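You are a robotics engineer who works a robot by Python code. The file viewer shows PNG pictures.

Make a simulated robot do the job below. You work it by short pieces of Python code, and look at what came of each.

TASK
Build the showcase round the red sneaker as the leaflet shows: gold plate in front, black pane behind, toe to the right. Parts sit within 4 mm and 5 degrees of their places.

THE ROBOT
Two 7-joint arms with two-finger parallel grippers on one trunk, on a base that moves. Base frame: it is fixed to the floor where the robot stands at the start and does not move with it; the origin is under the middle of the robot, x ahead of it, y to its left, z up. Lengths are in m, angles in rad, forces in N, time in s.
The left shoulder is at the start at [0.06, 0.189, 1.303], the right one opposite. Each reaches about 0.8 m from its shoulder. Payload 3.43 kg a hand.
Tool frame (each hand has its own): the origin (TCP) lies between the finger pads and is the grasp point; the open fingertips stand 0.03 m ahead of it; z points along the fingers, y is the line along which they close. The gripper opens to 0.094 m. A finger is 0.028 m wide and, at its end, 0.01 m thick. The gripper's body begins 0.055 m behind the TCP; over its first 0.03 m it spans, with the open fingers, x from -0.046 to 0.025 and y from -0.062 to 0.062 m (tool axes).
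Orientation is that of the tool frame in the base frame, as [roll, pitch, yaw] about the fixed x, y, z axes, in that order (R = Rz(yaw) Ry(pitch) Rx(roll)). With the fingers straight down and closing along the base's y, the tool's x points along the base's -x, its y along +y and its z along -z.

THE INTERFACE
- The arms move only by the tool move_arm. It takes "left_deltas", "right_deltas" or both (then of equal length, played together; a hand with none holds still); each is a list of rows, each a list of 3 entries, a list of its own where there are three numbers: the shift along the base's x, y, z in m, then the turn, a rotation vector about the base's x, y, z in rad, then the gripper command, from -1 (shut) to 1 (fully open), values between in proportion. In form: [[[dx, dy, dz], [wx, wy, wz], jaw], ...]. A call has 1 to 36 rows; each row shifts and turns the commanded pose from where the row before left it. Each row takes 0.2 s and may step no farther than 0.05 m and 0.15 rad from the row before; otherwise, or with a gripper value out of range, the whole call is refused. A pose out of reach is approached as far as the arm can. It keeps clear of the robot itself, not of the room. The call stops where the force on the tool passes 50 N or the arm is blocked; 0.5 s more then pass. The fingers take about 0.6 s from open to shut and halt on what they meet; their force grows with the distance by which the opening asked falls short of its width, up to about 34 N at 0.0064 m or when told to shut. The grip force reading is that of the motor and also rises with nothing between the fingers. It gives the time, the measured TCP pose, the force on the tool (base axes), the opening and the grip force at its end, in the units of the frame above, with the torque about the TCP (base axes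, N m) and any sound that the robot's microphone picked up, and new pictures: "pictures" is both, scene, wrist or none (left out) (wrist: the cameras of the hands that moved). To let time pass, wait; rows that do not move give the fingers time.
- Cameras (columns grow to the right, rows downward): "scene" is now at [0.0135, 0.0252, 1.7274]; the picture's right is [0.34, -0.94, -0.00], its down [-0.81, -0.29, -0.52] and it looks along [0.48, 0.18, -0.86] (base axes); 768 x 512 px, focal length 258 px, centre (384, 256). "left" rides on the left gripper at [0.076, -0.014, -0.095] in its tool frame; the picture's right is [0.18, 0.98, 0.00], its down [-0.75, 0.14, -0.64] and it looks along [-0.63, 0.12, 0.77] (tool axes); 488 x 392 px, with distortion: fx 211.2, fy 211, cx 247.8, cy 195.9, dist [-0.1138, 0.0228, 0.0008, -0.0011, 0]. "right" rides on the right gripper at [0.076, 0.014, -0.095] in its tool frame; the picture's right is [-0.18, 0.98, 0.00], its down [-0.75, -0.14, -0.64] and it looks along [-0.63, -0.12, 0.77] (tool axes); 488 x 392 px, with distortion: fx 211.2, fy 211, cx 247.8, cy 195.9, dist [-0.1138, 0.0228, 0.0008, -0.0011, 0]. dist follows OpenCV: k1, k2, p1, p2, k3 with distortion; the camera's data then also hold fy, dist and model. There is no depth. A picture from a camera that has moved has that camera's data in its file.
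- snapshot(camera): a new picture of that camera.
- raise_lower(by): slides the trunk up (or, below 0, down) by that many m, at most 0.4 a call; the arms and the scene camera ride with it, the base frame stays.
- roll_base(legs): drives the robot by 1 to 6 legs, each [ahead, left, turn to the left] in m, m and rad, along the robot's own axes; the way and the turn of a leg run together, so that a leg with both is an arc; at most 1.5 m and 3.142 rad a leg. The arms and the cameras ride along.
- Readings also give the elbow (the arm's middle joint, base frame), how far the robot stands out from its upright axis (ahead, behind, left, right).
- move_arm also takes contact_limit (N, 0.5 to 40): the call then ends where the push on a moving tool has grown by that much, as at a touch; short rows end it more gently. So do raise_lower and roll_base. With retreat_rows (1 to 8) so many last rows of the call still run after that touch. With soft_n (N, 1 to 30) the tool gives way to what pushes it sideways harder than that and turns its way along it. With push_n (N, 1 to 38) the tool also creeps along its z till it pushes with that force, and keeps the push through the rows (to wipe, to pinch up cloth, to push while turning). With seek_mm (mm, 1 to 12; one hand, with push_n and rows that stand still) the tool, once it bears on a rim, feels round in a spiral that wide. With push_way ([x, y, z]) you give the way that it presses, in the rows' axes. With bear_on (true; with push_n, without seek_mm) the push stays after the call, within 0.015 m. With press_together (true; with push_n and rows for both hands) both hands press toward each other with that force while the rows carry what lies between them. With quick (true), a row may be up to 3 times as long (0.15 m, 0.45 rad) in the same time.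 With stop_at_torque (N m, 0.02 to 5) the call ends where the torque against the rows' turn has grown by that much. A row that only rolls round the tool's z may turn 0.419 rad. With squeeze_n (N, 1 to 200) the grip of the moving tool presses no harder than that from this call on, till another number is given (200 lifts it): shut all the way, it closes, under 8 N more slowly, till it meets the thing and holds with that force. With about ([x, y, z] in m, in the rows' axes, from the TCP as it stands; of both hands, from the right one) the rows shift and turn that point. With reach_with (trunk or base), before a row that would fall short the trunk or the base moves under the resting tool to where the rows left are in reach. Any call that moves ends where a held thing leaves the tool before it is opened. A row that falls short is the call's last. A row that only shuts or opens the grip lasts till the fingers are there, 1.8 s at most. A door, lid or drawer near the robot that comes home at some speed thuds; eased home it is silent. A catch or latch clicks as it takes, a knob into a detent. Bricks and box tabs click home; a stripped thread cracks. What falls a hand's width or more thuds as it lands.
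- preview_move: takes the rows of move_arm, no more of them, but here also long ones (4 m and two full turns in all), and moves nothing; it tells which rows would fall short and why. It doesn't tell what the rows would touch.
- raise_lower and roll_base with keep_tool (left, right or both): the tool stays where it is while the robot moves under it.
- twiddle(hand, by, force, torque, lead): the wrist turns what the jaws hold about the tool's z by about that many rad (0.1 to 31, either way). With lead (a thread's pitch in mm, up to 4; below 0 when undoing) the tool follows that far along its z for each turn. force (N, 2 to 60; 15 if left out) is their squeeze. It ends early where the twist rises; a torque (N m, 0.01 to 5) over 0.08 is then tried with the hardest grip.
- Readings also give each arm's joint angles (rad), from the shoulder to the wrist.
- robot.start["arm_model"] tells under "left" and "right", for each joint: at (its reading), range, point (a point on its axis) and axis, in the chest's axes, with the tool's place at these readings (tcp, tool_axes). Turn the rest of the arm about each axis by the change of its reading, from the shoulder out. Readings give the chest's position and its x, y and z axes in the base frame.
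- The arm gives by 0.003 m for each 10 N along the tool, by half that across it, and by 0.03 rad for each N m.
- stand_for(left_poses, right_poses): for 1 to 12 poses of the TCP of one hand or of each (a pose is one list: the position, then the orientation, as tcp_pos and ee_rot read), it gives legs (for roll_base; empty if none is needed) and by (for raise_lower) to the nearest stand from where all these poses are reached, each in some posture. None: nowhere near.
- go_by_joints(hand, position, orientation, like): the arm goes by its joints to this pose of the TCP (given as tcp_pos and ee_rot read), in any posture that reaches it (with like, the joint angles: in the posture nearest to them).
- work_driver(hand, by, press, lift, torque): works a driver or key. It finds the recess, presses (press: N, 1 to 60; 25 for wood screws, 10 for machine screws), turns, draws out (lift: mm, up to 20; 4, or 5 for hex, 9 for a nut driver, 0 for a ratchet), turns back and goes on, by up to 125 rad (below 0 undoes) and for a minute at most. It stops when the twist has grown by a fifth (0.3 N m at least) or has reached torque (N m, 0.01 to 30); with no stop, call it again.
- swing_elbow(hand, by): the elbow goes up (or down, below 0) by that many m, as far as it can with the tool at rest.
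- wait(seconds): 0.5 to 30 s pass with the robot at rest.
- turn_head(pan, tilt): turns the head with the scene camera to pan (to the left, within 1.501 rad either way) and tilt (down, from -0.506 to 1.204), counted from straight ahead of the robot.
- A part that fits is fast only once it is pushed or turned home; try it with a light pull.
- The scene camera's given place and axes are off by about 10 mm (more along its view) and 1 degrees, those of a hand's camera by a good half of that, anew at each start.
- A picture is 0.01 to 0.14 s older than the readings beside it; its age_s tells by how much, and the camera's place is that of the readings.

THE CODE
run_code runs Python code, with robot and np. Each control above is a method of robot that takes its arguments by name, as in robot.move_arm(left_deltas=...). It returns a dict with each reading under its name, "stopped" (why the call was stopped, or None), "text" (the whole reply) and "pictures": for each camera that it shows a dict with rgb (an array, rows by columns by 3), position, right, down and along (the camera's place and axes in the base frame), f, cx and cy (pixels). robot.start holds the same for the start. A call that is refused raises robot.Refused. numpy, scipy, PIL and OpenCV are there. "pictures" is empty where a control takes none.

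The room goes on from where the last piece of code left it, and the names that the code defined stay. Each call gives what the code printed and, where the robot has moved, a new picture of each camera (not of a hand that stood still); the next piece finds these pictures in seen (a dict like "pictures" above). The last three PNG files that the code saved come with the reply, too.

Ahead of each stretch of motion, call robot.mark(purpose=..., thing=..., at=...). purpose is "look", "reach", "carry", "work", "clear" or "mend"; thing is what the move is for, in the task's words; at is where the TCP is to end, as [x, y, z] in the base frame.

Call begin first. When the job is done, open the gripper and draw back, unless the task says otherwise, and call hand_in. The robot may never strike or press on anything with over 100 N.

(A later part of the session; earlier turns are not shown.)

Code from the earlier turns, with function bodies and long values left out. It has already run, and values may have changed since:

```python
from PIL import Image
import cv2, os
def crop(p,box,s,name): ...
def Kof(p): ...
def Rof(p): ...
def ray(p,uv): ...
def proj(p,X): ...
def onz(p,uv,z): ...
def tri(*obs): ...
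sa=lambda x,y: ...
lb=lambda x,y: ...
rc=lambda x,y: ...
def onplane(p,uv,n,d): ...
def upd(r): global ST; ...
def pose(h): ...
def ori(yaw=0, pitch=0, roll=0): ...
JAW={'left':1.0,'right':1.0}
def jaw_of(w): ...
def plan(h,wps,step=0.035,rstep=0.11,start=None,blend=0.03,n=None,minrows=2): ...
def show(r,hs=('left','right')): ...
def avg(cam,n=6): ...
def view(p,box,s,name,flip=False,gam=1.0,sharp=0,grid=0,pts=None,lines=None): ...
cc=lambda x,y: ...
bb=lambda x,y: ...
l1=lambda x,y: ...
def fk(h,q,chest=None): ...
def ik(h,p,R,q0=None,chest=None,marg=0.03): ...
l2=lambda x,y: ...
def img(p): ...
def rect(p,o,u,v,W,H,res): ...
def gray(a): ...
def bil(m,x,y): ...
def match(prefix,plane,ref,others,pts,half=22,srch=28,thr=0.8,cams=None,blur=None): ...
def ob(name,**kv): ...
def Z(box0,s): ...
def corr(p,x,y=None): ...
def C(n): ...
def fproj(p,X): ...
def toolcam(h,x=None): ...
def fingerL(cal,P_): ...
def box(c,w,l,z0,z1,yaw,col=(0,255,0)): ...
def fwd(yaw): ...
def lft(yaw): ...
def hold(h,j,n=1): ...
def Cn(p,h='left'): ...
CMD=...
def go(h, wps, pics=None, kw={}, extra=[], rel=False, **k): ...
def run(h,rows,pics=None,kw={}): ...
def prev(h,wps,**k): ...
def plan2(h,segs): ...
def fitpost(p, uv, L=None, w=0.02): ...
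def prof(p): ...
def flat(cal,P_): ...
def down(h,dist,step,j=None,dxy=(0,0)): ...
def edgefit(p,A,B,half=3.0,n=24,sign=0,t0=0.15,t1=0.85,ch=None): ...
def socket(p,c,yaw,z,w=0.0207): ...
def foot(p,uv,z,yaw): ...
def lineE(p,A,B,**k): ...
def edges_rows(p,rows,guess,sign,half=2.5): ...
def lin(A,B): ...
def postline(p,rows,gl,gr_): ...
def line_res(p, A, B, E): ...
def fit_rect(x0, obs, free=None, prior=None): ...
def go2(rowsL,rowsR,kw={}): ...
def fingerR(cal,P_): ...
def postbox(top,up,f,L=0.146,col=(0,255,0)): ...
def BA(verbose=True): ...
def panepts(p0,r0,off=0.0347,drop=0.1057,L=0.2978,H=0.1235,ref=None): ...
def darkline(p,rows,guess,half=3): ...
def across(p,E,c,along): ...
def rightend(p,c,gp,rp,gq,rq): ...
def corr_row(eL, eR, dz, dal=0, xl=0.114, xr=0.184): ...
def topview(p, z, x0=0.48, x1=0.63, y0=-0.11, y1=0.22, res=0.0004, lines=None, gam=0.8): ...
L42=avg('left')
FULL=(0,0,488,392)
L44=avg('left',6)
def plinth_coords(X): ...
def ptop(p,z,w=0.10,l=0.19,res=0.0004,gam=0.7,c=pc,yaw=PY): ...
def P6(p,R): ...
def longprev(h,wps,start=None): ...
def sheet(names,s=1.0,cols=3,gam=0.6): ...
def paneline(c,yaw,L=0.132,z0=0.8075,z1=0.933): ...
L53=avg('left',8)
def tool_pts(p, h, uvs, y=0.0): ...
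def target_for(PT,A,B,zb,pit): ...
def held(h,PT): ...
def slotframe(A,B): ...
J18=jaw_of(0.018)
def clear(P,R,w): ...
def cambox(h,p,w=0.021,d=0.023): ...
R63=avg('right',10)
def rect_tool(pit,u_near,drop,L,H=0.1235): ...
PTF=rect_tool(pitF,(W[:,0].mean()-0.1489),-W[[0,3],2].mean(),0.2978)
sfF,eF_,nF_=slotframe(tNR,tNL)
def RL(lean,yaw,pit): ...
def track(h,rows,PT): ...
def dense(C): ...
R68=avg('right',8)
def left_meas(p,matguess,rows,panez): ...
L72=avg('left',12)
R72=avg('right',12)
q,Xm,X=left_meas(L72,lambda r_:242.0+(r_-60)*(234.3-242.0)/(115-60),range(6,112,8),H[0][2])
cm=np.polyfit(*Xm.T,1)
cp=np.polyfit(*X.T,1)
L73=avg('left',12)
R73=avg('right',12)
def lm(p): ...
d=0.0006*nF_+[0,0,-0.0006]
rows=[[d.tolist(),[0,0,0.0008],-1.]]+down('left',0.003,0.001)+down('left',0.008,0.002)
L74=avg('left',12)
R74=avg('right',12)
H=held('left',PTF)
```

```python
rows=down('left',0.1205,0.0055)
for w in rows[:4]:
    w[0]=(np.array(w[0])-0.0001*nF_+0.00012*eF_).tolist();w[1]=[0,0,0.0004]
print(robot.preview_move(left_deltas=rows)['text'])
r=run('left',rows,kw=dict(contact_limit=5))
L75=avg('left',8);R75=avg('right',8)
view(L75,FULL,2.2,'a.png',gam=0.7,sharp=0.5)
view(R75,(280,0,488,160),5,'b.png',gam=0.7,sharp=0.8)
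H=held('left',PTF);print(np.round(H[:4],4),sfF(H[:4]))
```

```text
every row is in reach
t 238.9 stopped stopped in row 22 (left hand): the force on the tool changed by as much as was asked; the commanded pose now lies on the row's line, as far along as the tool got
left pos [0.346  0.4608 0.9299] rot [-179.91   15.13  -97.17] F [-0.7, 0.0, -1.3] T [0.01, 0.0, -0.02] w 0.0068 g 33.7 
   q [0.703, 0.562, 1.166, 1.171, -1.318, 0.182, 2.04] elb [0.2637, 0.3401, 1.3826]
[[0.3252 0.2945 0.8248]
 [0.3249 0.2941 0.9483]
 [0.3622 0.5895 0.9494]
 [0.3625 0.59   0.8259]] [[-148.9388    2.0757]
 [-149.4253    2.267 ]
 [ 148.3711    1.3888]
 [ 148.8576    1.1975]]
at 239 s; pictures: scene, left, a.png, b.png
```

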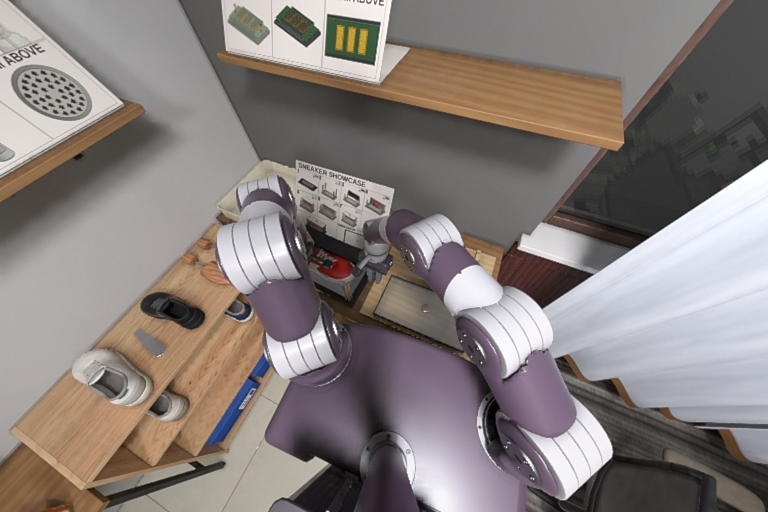

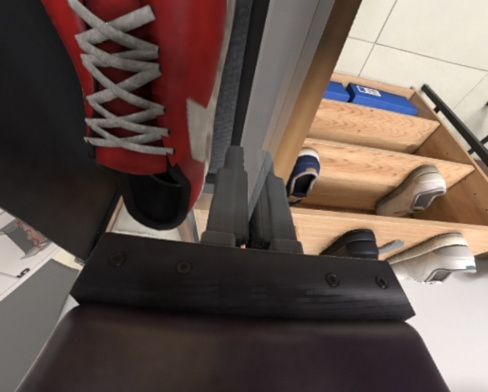

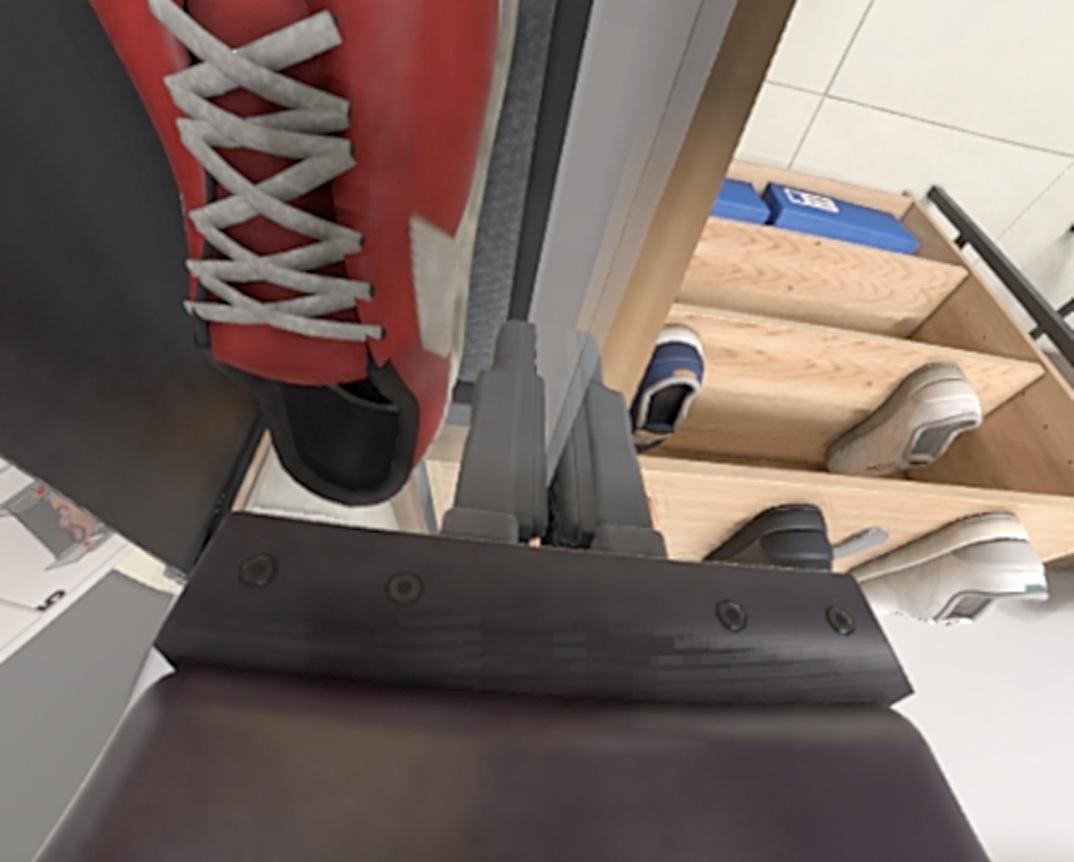

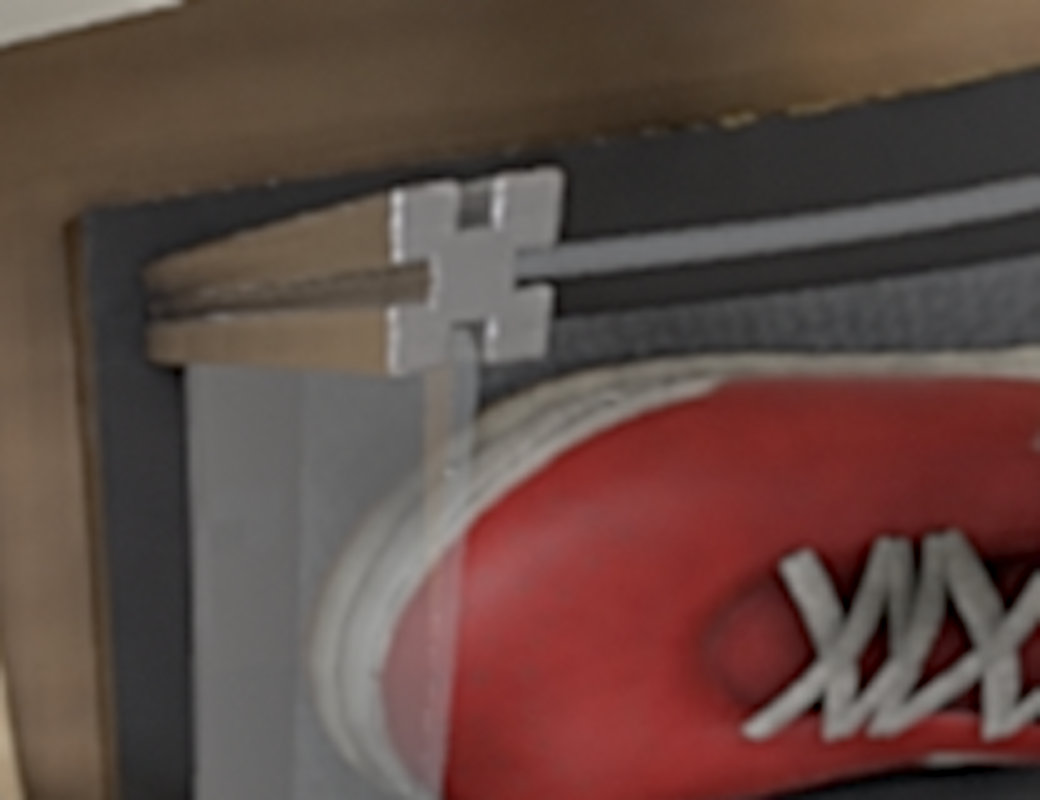

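```python
view(R75,(0,55,270,240),4.5,'a.png',gam=0.7,sharp=0.8,grid=10)
a=np.hstack([cv2.resize((255*(p['rgb'][y-20:y+20,x-22:x+22]/255.)**0.8).astype(np.uint8),None,fx=9,fy=9,interpolation=cv2.INTER_CUBIC) for p,(x,y) in ((R68,(24,168)),(L53,(42,159)),(R63,(461,147)))])
Image.fromarray(a).save('b.png')
view(L42,(0,0,210,230),5,'c.png',gam=0.9,sharp=0.8,grid=10)
```

```text
at 239 s; pictures: a.png, b.png, c.png
```

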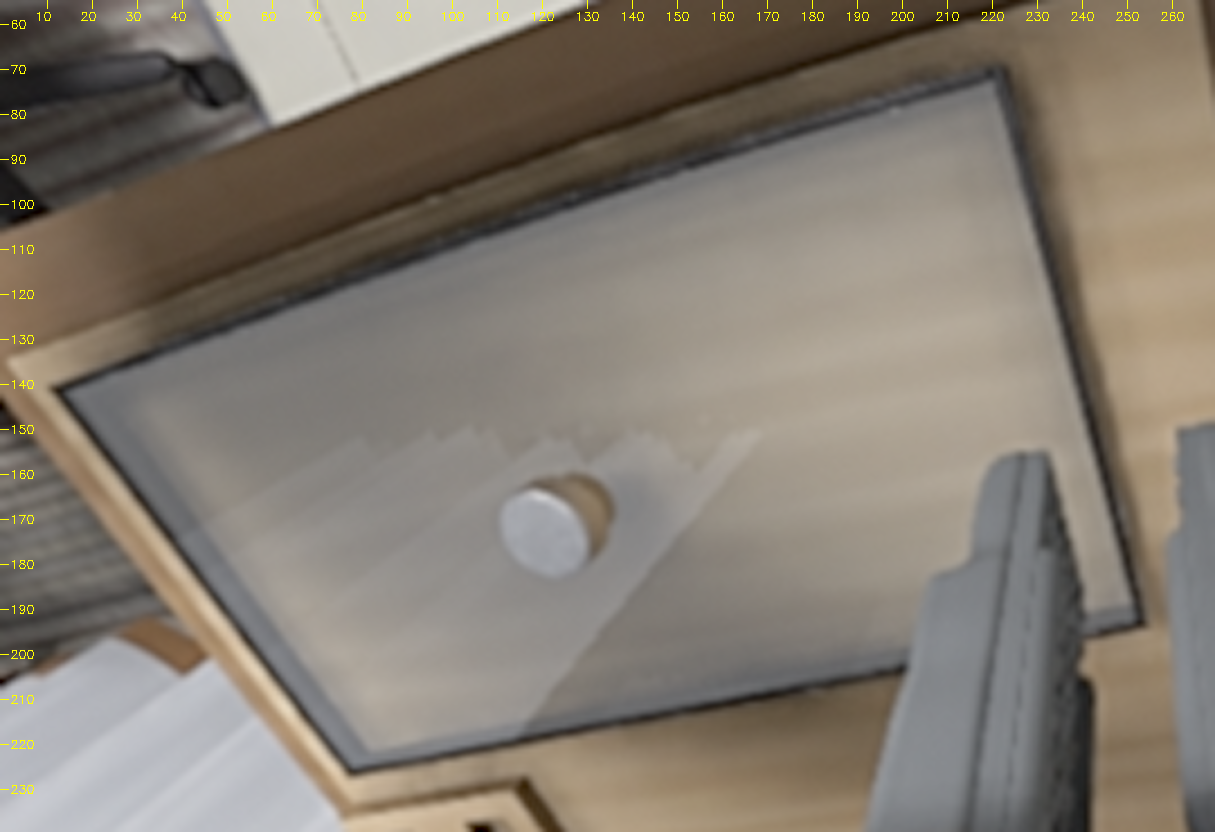

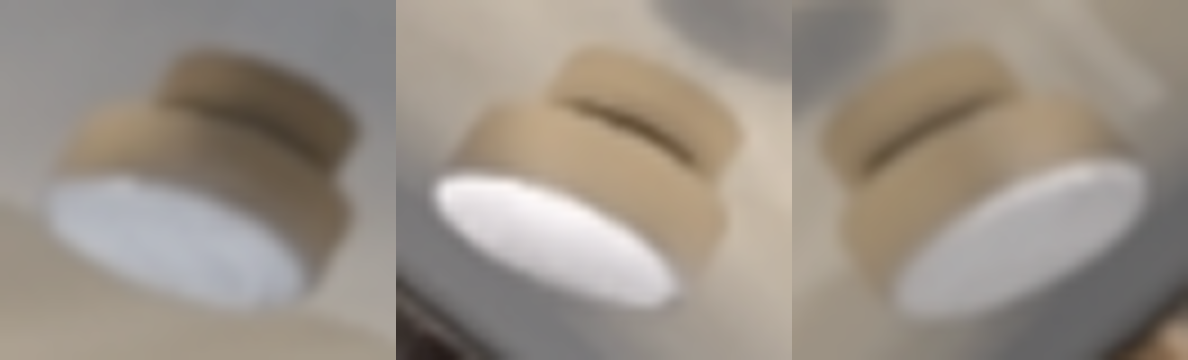

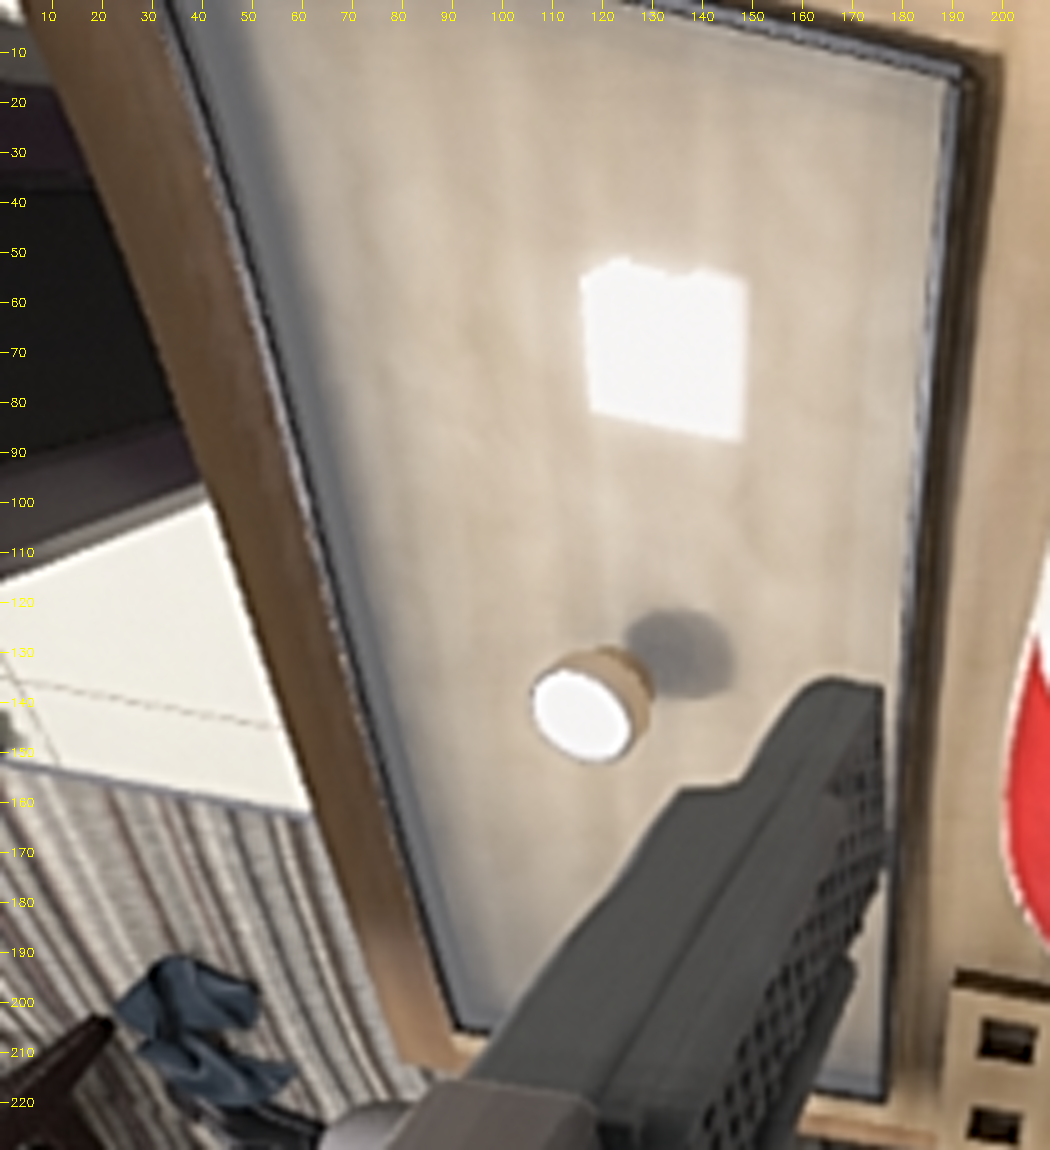

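```python
K,e=tri((Cn(R68,'right'),(21.3,174.8)),(Cn(L53),(37.4,165.2)),(Cn(R63,'right'),(463.9,152.9)),(Cn(L42),(116.0,142.3)),(Cn(R75,'right'),(120.3,172.7)));print('knob',K,e)
for nm,q,uv in (('L42',Cn(L42),(116.0,142.3)),('R75',Cn(R75,'right'),(120.3,172.7)),('L53',Cn(L53),(37.4,165.2))): print(nm,onz(q,uv,K[2]))
r75=Cn(R75,'right');l42=Cn(L42)
cs={'NR':((10.5,141),(89.8,205.8)),'FR':((77.5,226.8),(177.2,220.0)),'FL':((253.8,193.3),(193.3,13))}
for k,(u,v) in cs.items():
    X,e=tri((r75,u),(l42,v));print(k,np.round(X,4),e)
for z in (0.819,0.821,0.823):
    Cc=np.array([onz(r75,uv,z) for uv in [(10.5,141),(77.5,226.8),(253.8,193.3),(222.3,69.5)]])
    print(z,np.round(Cc[:,:2].ravel(),4),'centre',Cc.mean(0)[:2].round(4),'sides',[round(float(np.linalg.norm(Cc[i]-Cc[(i+1)%4])),4) for i in range(4)],'yaw',np.degrees(np.arctan2(*((Cc[1]-Cc[0]+Cc[2]-Cc[3])[[1,0]]))),np.degrees(np.arctan2(*((Cc[2]-Cc[1]+Cc[3]-Cc[0])[[1,0]])))-90)
view(R68,(50,15,200,185),6,'a.png',gam=0.6,sharp=0.8,grid=10)
view(L44,(110,0,175,170),6,'b.png',gam=0.8,sharp=0.8,grid=10)
```

```text
knob [0.3802 0.01   0.8458] [array([ 0.8, -0. ]), array([-0.9,  0.3]), array([-0.2, -0.4]), array([0.2, 0. ]), array([-0.3, -0. ])]
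L42 [0.38   0.01   0.8458]
R75 [0.3804 0.0104 0.8458]
L53 [0.382  0.0109 0.8458]
NR [ 0.2868 -0.1475  0.8262] [array([-0.6,  0.1]), array([ 0.1, -0.3])]
FR [ 0.4557 -0.1617  0.8212] [array([-0.1,  0. ]), array([ 0. , -0.1])]
FL [0.4769 0.1715 0.8201] [array([0., 0.]), array([-0. ,  0.1])]
0.819 [ 0.2862 -0.1563  0.4568 -0.1645  0.4776  0.1712  0.3073  0.1825] centre [0.382  0.0083] sides [0.1708, 0.3363, 0.1706, 0.3394] yaw -3.273846221207515 -3.55991711702643
0.821 [ 0.2864 -0.1535  0.4558 -0.1617  0.4764  0.1716  0.3074  0.1827] centre [0.3815 0.0098] sides [0.1696, 0.3339, 0.1694, 0.3369] yaw -3.273846221207519 -3.55991711702643
0.823 [ 0.2866 -0.1508  0.4548 -0.1589  0.4753  0.1719  0.3075  0.183 ] centre [0.3811 0.0113] sides [0.1683, 0.3314, 0.1681, 0.3345] yaw -3.273846221207514 -3.5599171170264157
at 239 s; pictures: a.png, b.png
```

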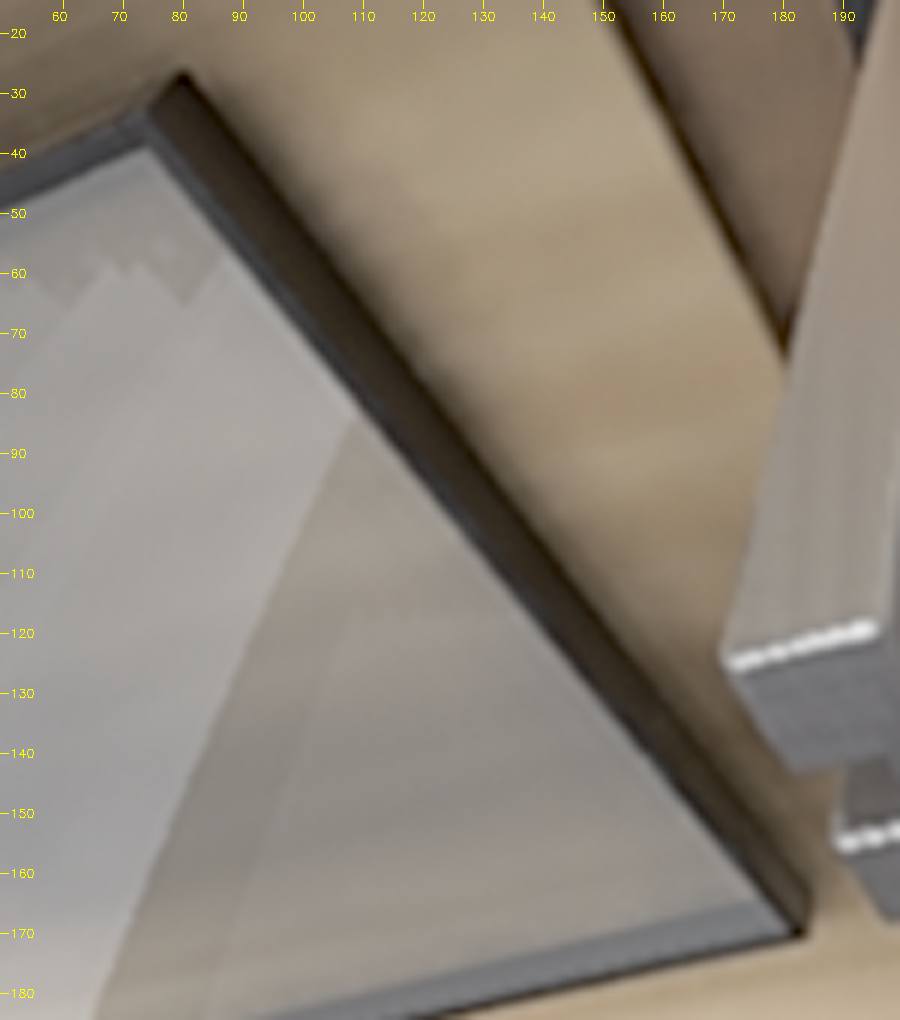

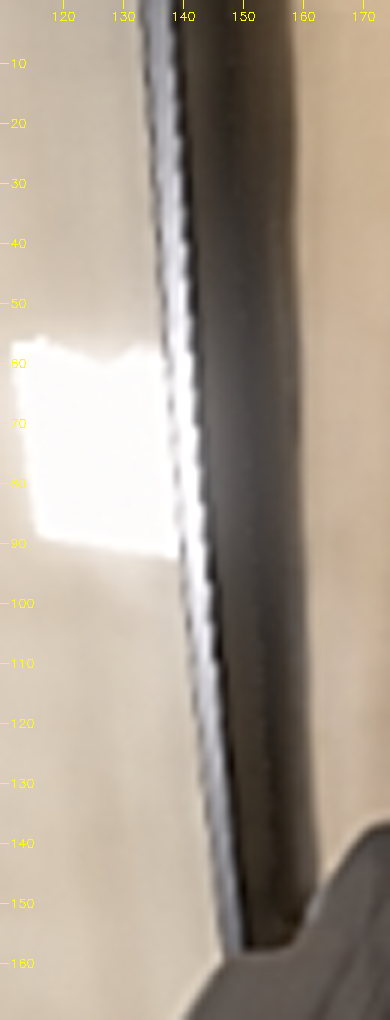

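```python
print(robot.start['right_tcp_pos'],np.degrees(robot.start['right_ee_rot']),robot.start['left_tcp_pos'])
KN=np.array([0.3802,0.0100,0.8455]);LY=-3.5;RK=ori(LY,0);J50=jaw_of(0.052)
p0,r0=CMD['left']
rowsL=hold('left',J18,1)+[[[0,0,dz],[0,0,0],J18] for dz in (0.006,0.014,0.022,0.022)]
j0=JAW['left'];JAW['left']=J18
rowsL2=plan('left',[(p0+[0.004,-0.03,0.09],ori(75,13),J18),([0.372,0.20,1.02],ori(28,5),jaw_of(0.035)),([KN[0],KN[1]+0.015,0.965],RK,J50),([KN[0],KN[1],0.915],RK,J50)],start=(p0+[0,0,0.064],r0),step=0.036,rstep=0.12)+hold('left',J50,1)
JAW['left']=j0
restR=np.array([0.40,-0.27,1.09])
rowsR=plan('right',[([0.385,0.10,1.04],ori(-5,-4),J18),(restR,ori(0,5),J18)],start=CMD['right'],step=0.04)
print(len(rowsL),len(rowsL2),len(rowsR))
TLp=[t[0] for t in track('left',rowsL+rowsL2,PTF)];TRp=[t[0] for t in track('right',rowsR,PTF)]
print([round(float(np.linalg.norm(TLp[i]-TRp[min(i,len(TRp)-1)])),2) for i in range(len(TLp))])
go2(rowsL+rowsL2,rowsR,dict(preview=True))
```

```text
[0.3674, -0.3758, 1.0644] [-179.8515   -0.0573  179.9087] [0.3716, 0.2567, 1.1352]
5 17 14
[0.29, 0.32, 0.36, 0.39, 0.42, 0.45, 0.45, 0.46, 0.46, 0.47, 0.47, 0.48, 0.49, 0.47, 0.44, 0.41, 0.38, 0.35, 0.33, 0.33, 0.33, 0.33]
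22 every row is in reach
at 239 s; pictures: scene
```

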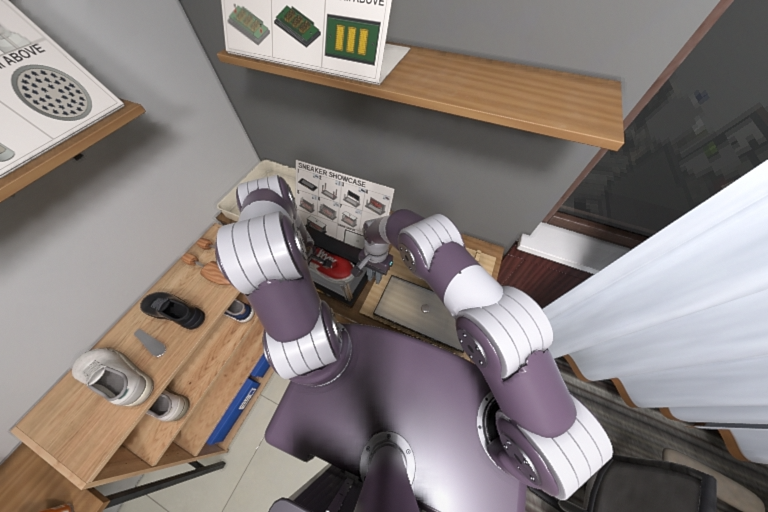

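```python
robot.mark(purpose='clear',thing='clear front pane',at=(p0+[0,0,0.064]).round(4).tolist())
r=run('left',rowsL);L76=avg('left',8);R76=avg('right',8)
robot.mark(purpose='reach',thing='lid',at=[0.380,0.010,0.853])
r=go2(rowsL2,rowsR)
L77=avg('left',10);S77=avg('scene',8)
view(L76,FULL,2.2,'a.png',gam=0.7,sharp=0.5)
def lidline(c,yaw,z,Lx=0.170,Ly=0.337):
    return np.array([np.r_[c[:2],z]+a*Lx/2*fwd(yaw)+b*Ly/2*lft(yaw) for a,b in ((-1,-1),(1,-1),(1,1),(-1,1),(-1,-1))])
def circ(c,r_): return np.array([np.array(c)+r_*np.array([np.cos(t),np.sin(t),0]) for t in np.linspace(0,2*np.pi,25)])
view(Cn(L77),FULL,2.4,'b.png',gam=0.9,lines=[lidline(KN,LY,0.8205),circ(KN,0.014)])
view(S77,(270,200,400,310),8,'c.png',gam=0.8)
```

```text
t 240.8 stopped None
left pos [0.3469 0.4614 0.9944] rot [-179.85   14.9   -96.66] F [0.0, 0.3, -0.1] T [0.01, -0.02, 0.02] w 0.0178 g 0.2 
   q [0.703, 0.447, 0.951, 1.475, -1.173, 0.19, 1.899] elb [0.2594, 0.3359, 1.4463]
t 246.9 stopped None
left pos [0.3794 0.0085 0.9163] rot [179.97   0.11 176.87] F [-0.9, 0.7, 0.1] T [-0.01, -0.03, 0.0] w 0.0519 g 0.0 
   q [-0.545, 1.264, -0.136, 2.011, -0.892, 0.002, 1.382] elb [0.346, 0.0279, 1.393]
right pos [ 0.4007 -0.2712  1.09  ] rot [ 179.97    4.93 -179.74] F [-0.4, -0.2, -0.1] T [-0.03, -0.04, 0.0] w 0.0174 g 0.1 
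   q [0.267, 0.195, 0.712, 1.852, 0.077, 0.297, -0.346] elb [0.2536, -0.2322, 1.5344]
at 247 s; pictures: scene, right, left, a.png, b.png, c.png
```

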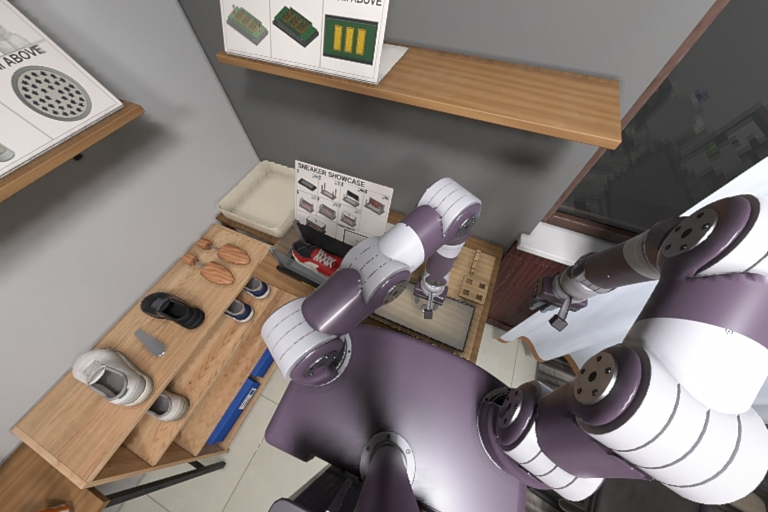

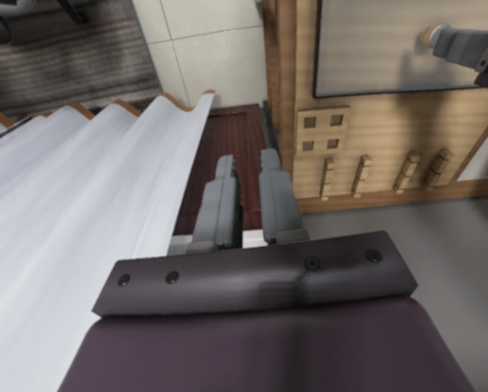

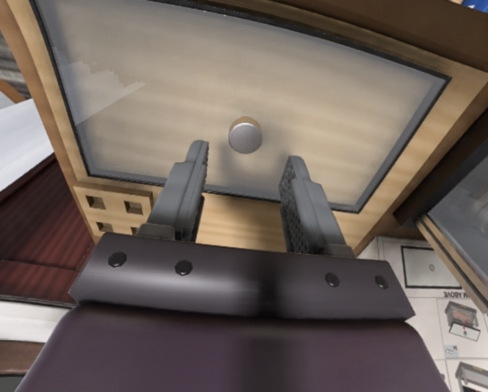

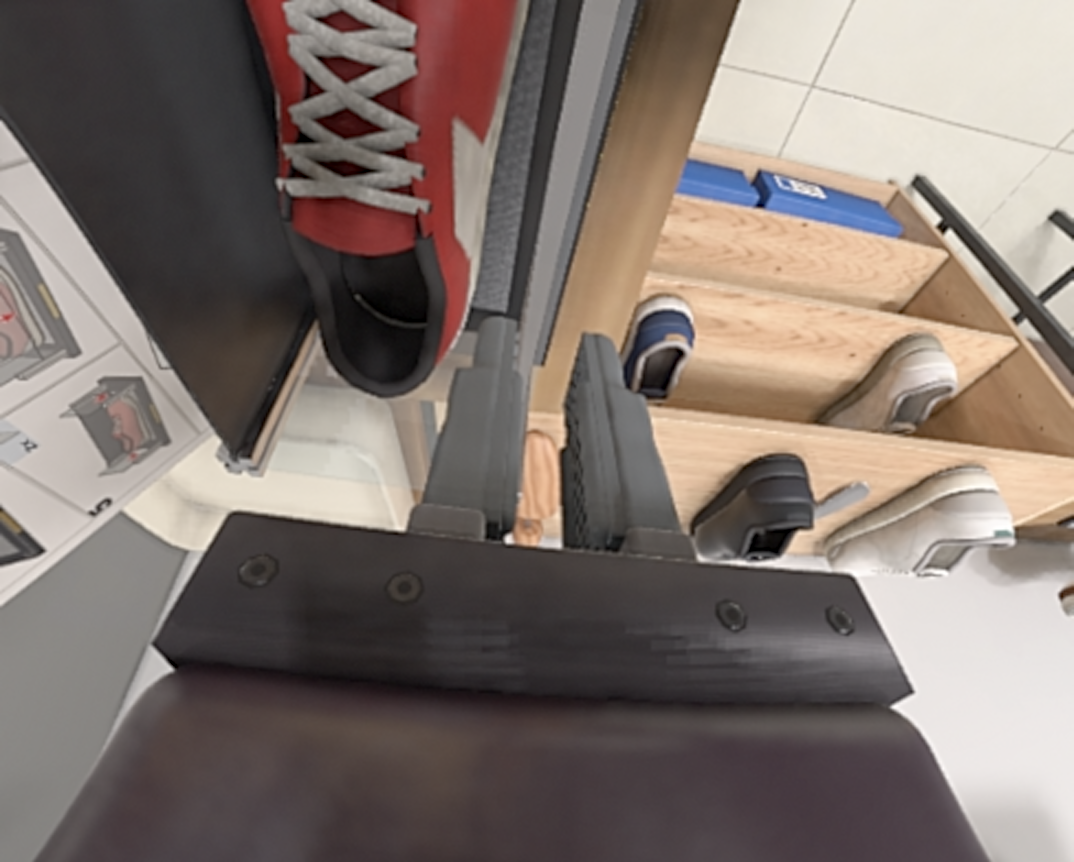

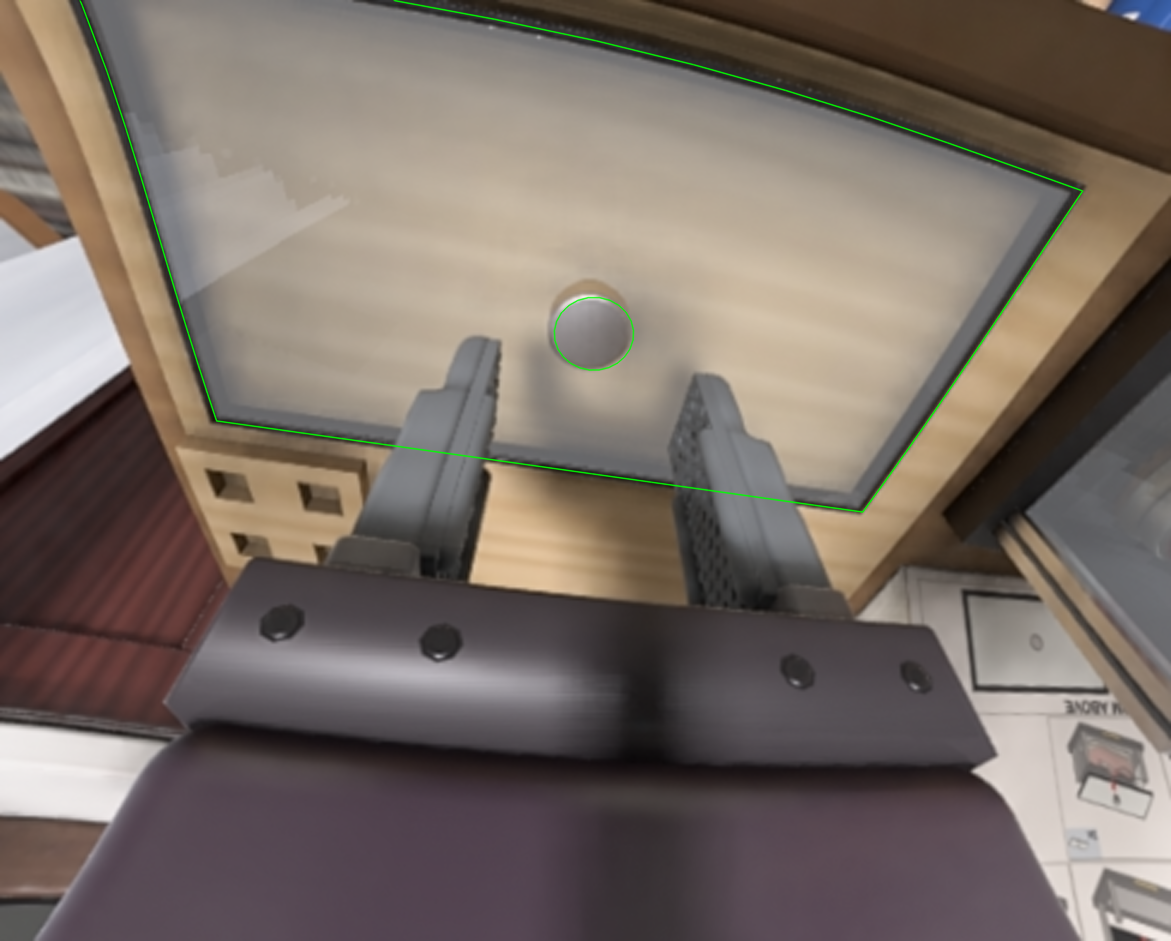

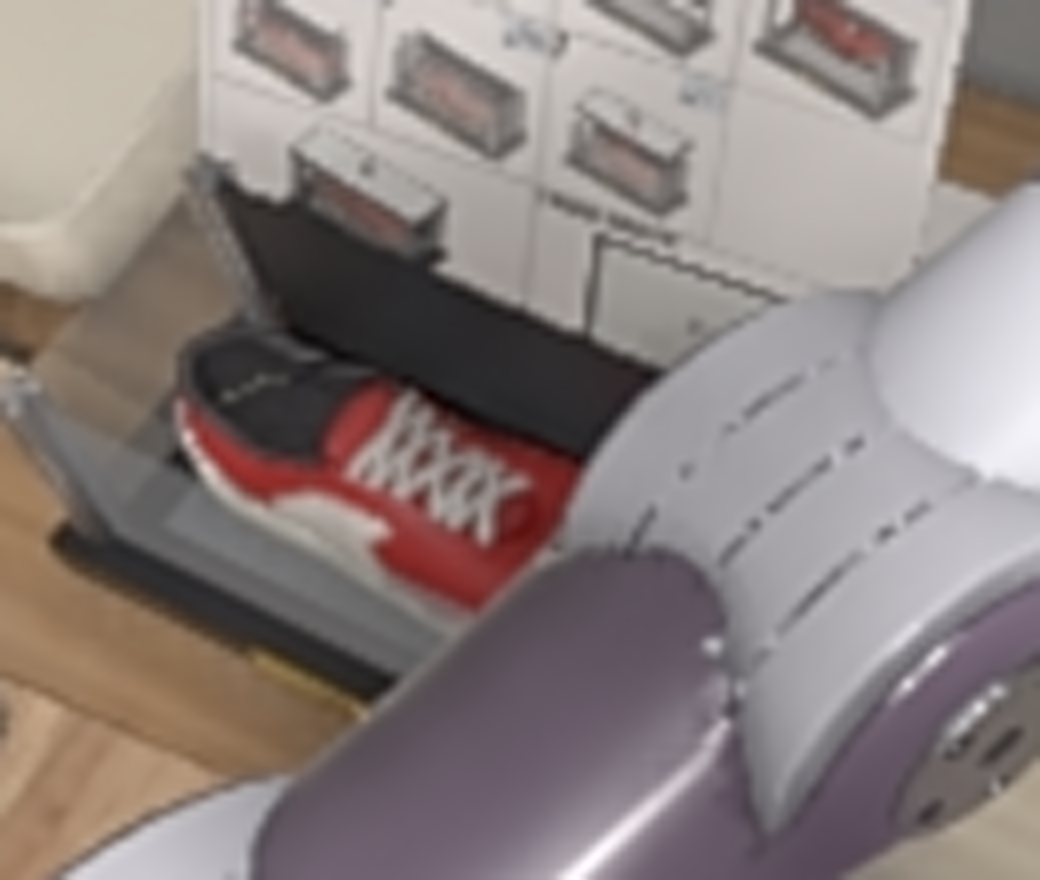

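```python
gK=np.array([0.3800,0.0096,0.8538]);J44=jaw_of(0.044)
r=go('left',[(gK+[0,0,0.03],RK,J50),(gK,RK,J44)],rel=True,step=0.016,extra=hold('left',J44,1))
L78=avg('left',12)
view(Cn(L78),FULL,2.4,'a.png',gam=0.9,lines=[lidline(KN,LY,0.8205),circ(KN,0.014)])
```

```text
t 249.3 stopped None
left pos [0.3806 0.0104 0.8532] rot [-179.97   -0.57  176.47] F [2.2, 0.0, 0.1] T [0.03, 0.03, 0.02] w 0.0445 g 0.0 
   q [-0.532, 1.347, 0.052, 1.759, -0.569, -0.014, 1.038] elb [0.3536, 0.028, 1.3311]
at 249 s; pictures: scene, left, a.png
```

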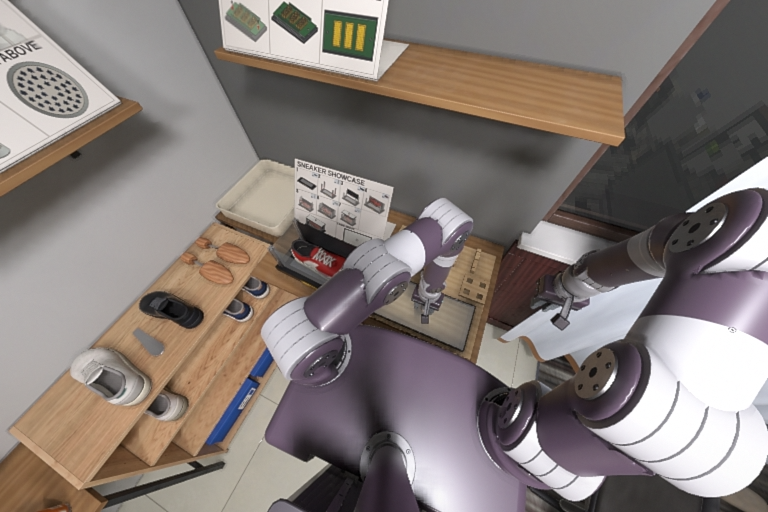

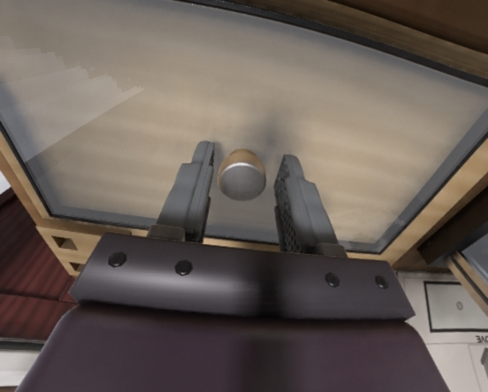

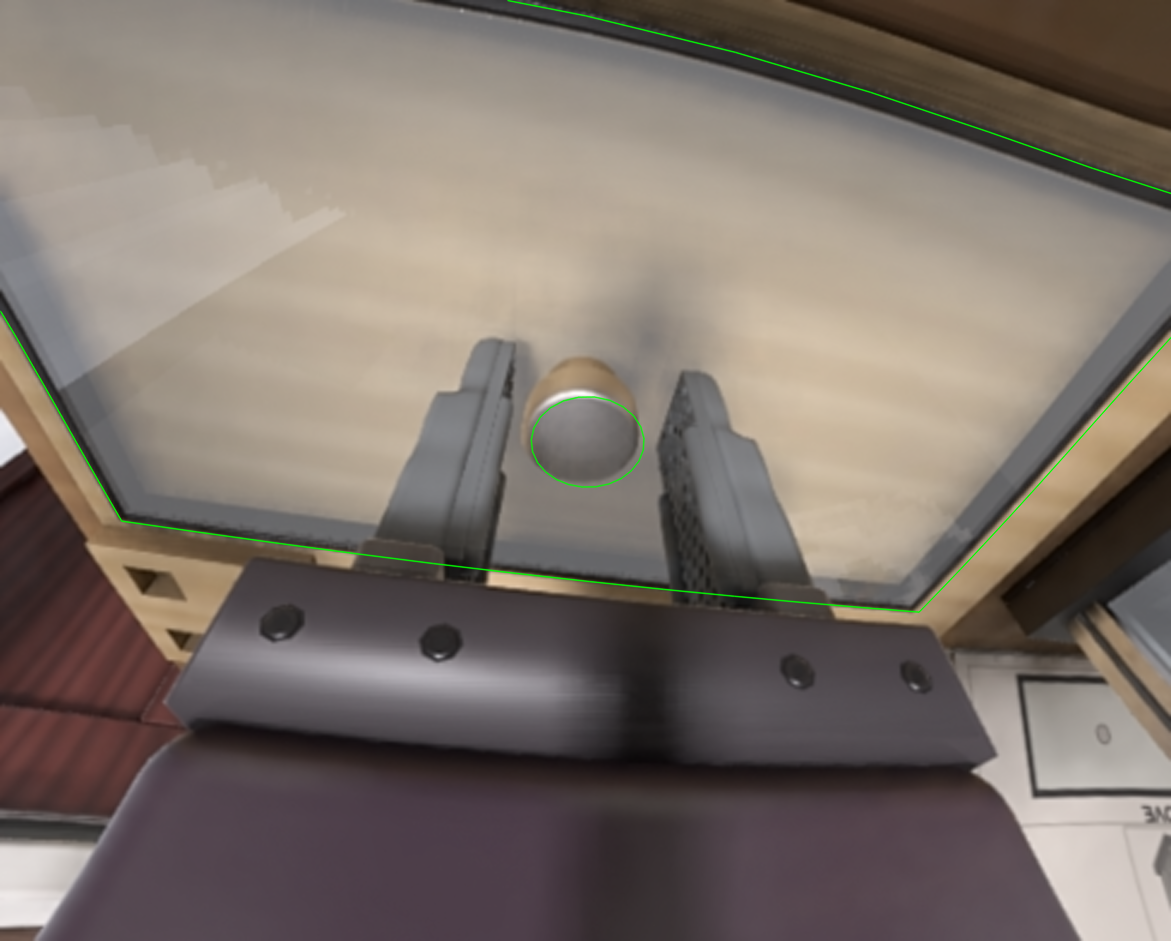

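```python
r=run('left',[[[-0.0003,-0.0012,0],[0,0,0],jaw_of(0.034)]]+hold('left',-1,2))
L79=avg('left',12);GK_grip=pose('left')
view(Cn(L79),FULL,2.4,'a.png',gam=0.9,lines=[lidline(KN,LY,0.8205),circ(KN,0.014)])
```

```text
t 250.2 stopped None
left pos [0.3802 0.0096 0.8528] rot [-179.97   -0.8   176.41] F [-0.4, 0.8, 0.7] T [-0.42, 0.04, -0.12] w 0.029 g 33.4 
   q [-0.536, 1.388, -0.014, 1.787, -0.576, -0.012, 1.051] elb [0.3574, 0.0246, 1.3306]
left_mean force [-0.22, 0.97, 0.31]
right_mean force [-0.11, 0.34, -0.25]
at 250 s; pictures: scene, left, a.png
```

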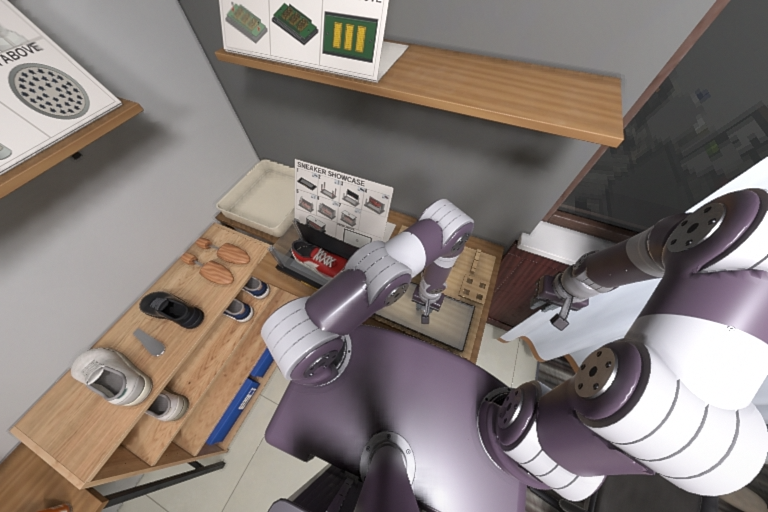

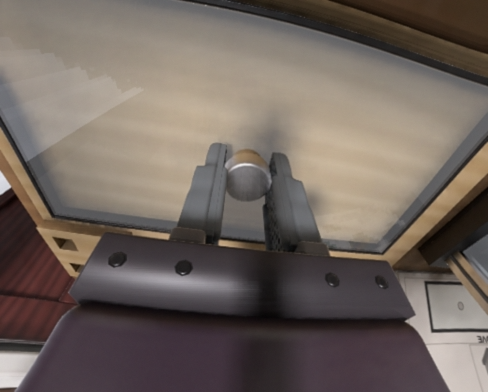

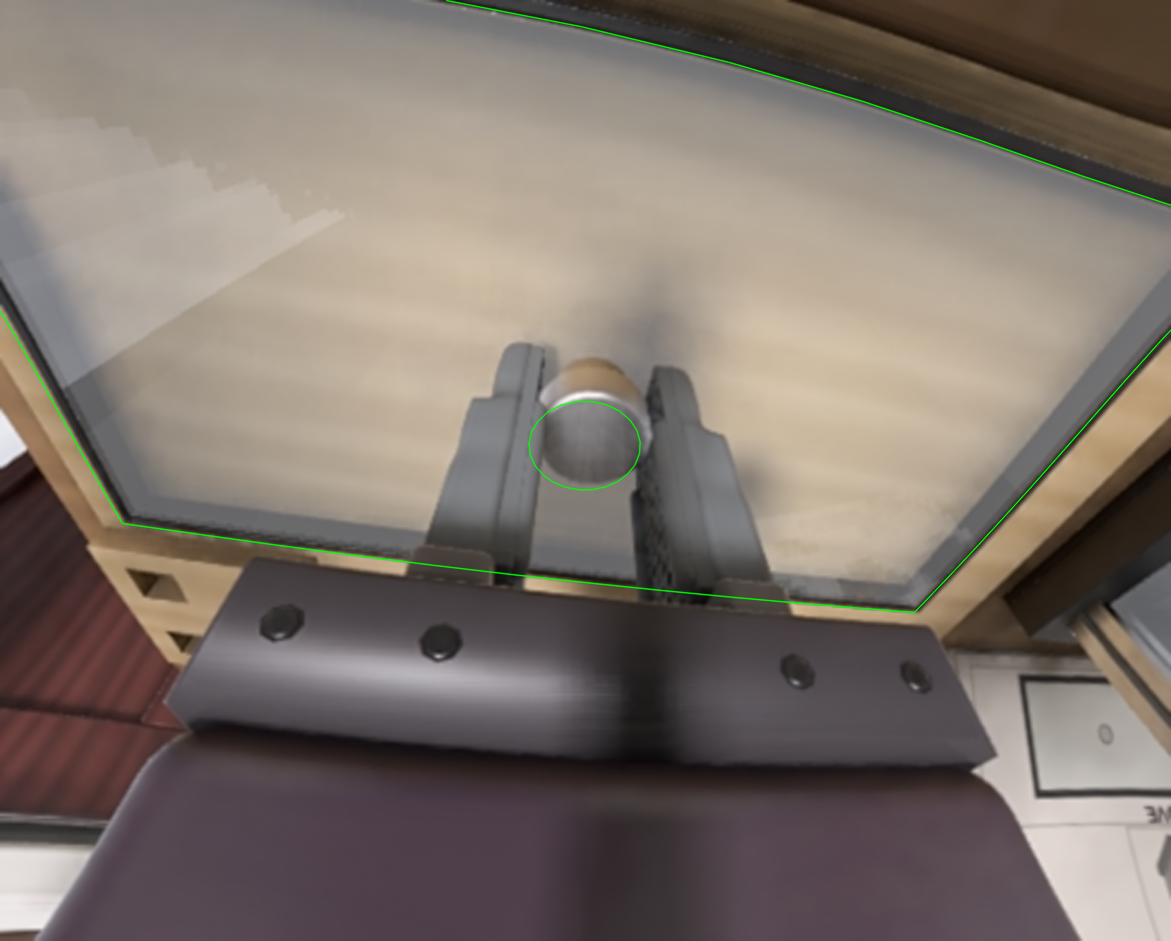

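```python
robot.mark(purpose='carry',thing='lid',at=[0.4166,0.4338,0.987])
r=run('left',[[[0,0,dz],[0,0,0],-1.] for dz in (0.002,0.004,0.006,0.009,0.009,0.004)]+hold('left',-1,1))
L80=avg('left',12);R80=avg('right',10)
a=np.vstack([cv2.resize(p['rgb'][0:280],None,fx=2.4,fy=2.0,interpolation=cv2.INTER_CUBIC) for p in (L79,L80)]);Image.fromarray(a).save('a.png')
view(R80,(270,0,488,160),5,'b.png',gam=0.8,sharp=0.6)
```

```text
t 251.8 stopped None
left pos [0.3806 0.011  0.8881] rot [179.97  -0.4  176.53] F [-0.2, -0.5, -3.1] T [0.0, -0.02, 0.01] w 0.029 g 34.3 
   q [-0.538, 1.351, -0.154, 1.955, -0.611, -0.005, 1.087] elb [0.3541, 0.0266, 1.3635]
at 252 s; pictures: scene, left, a.png, b.png
```

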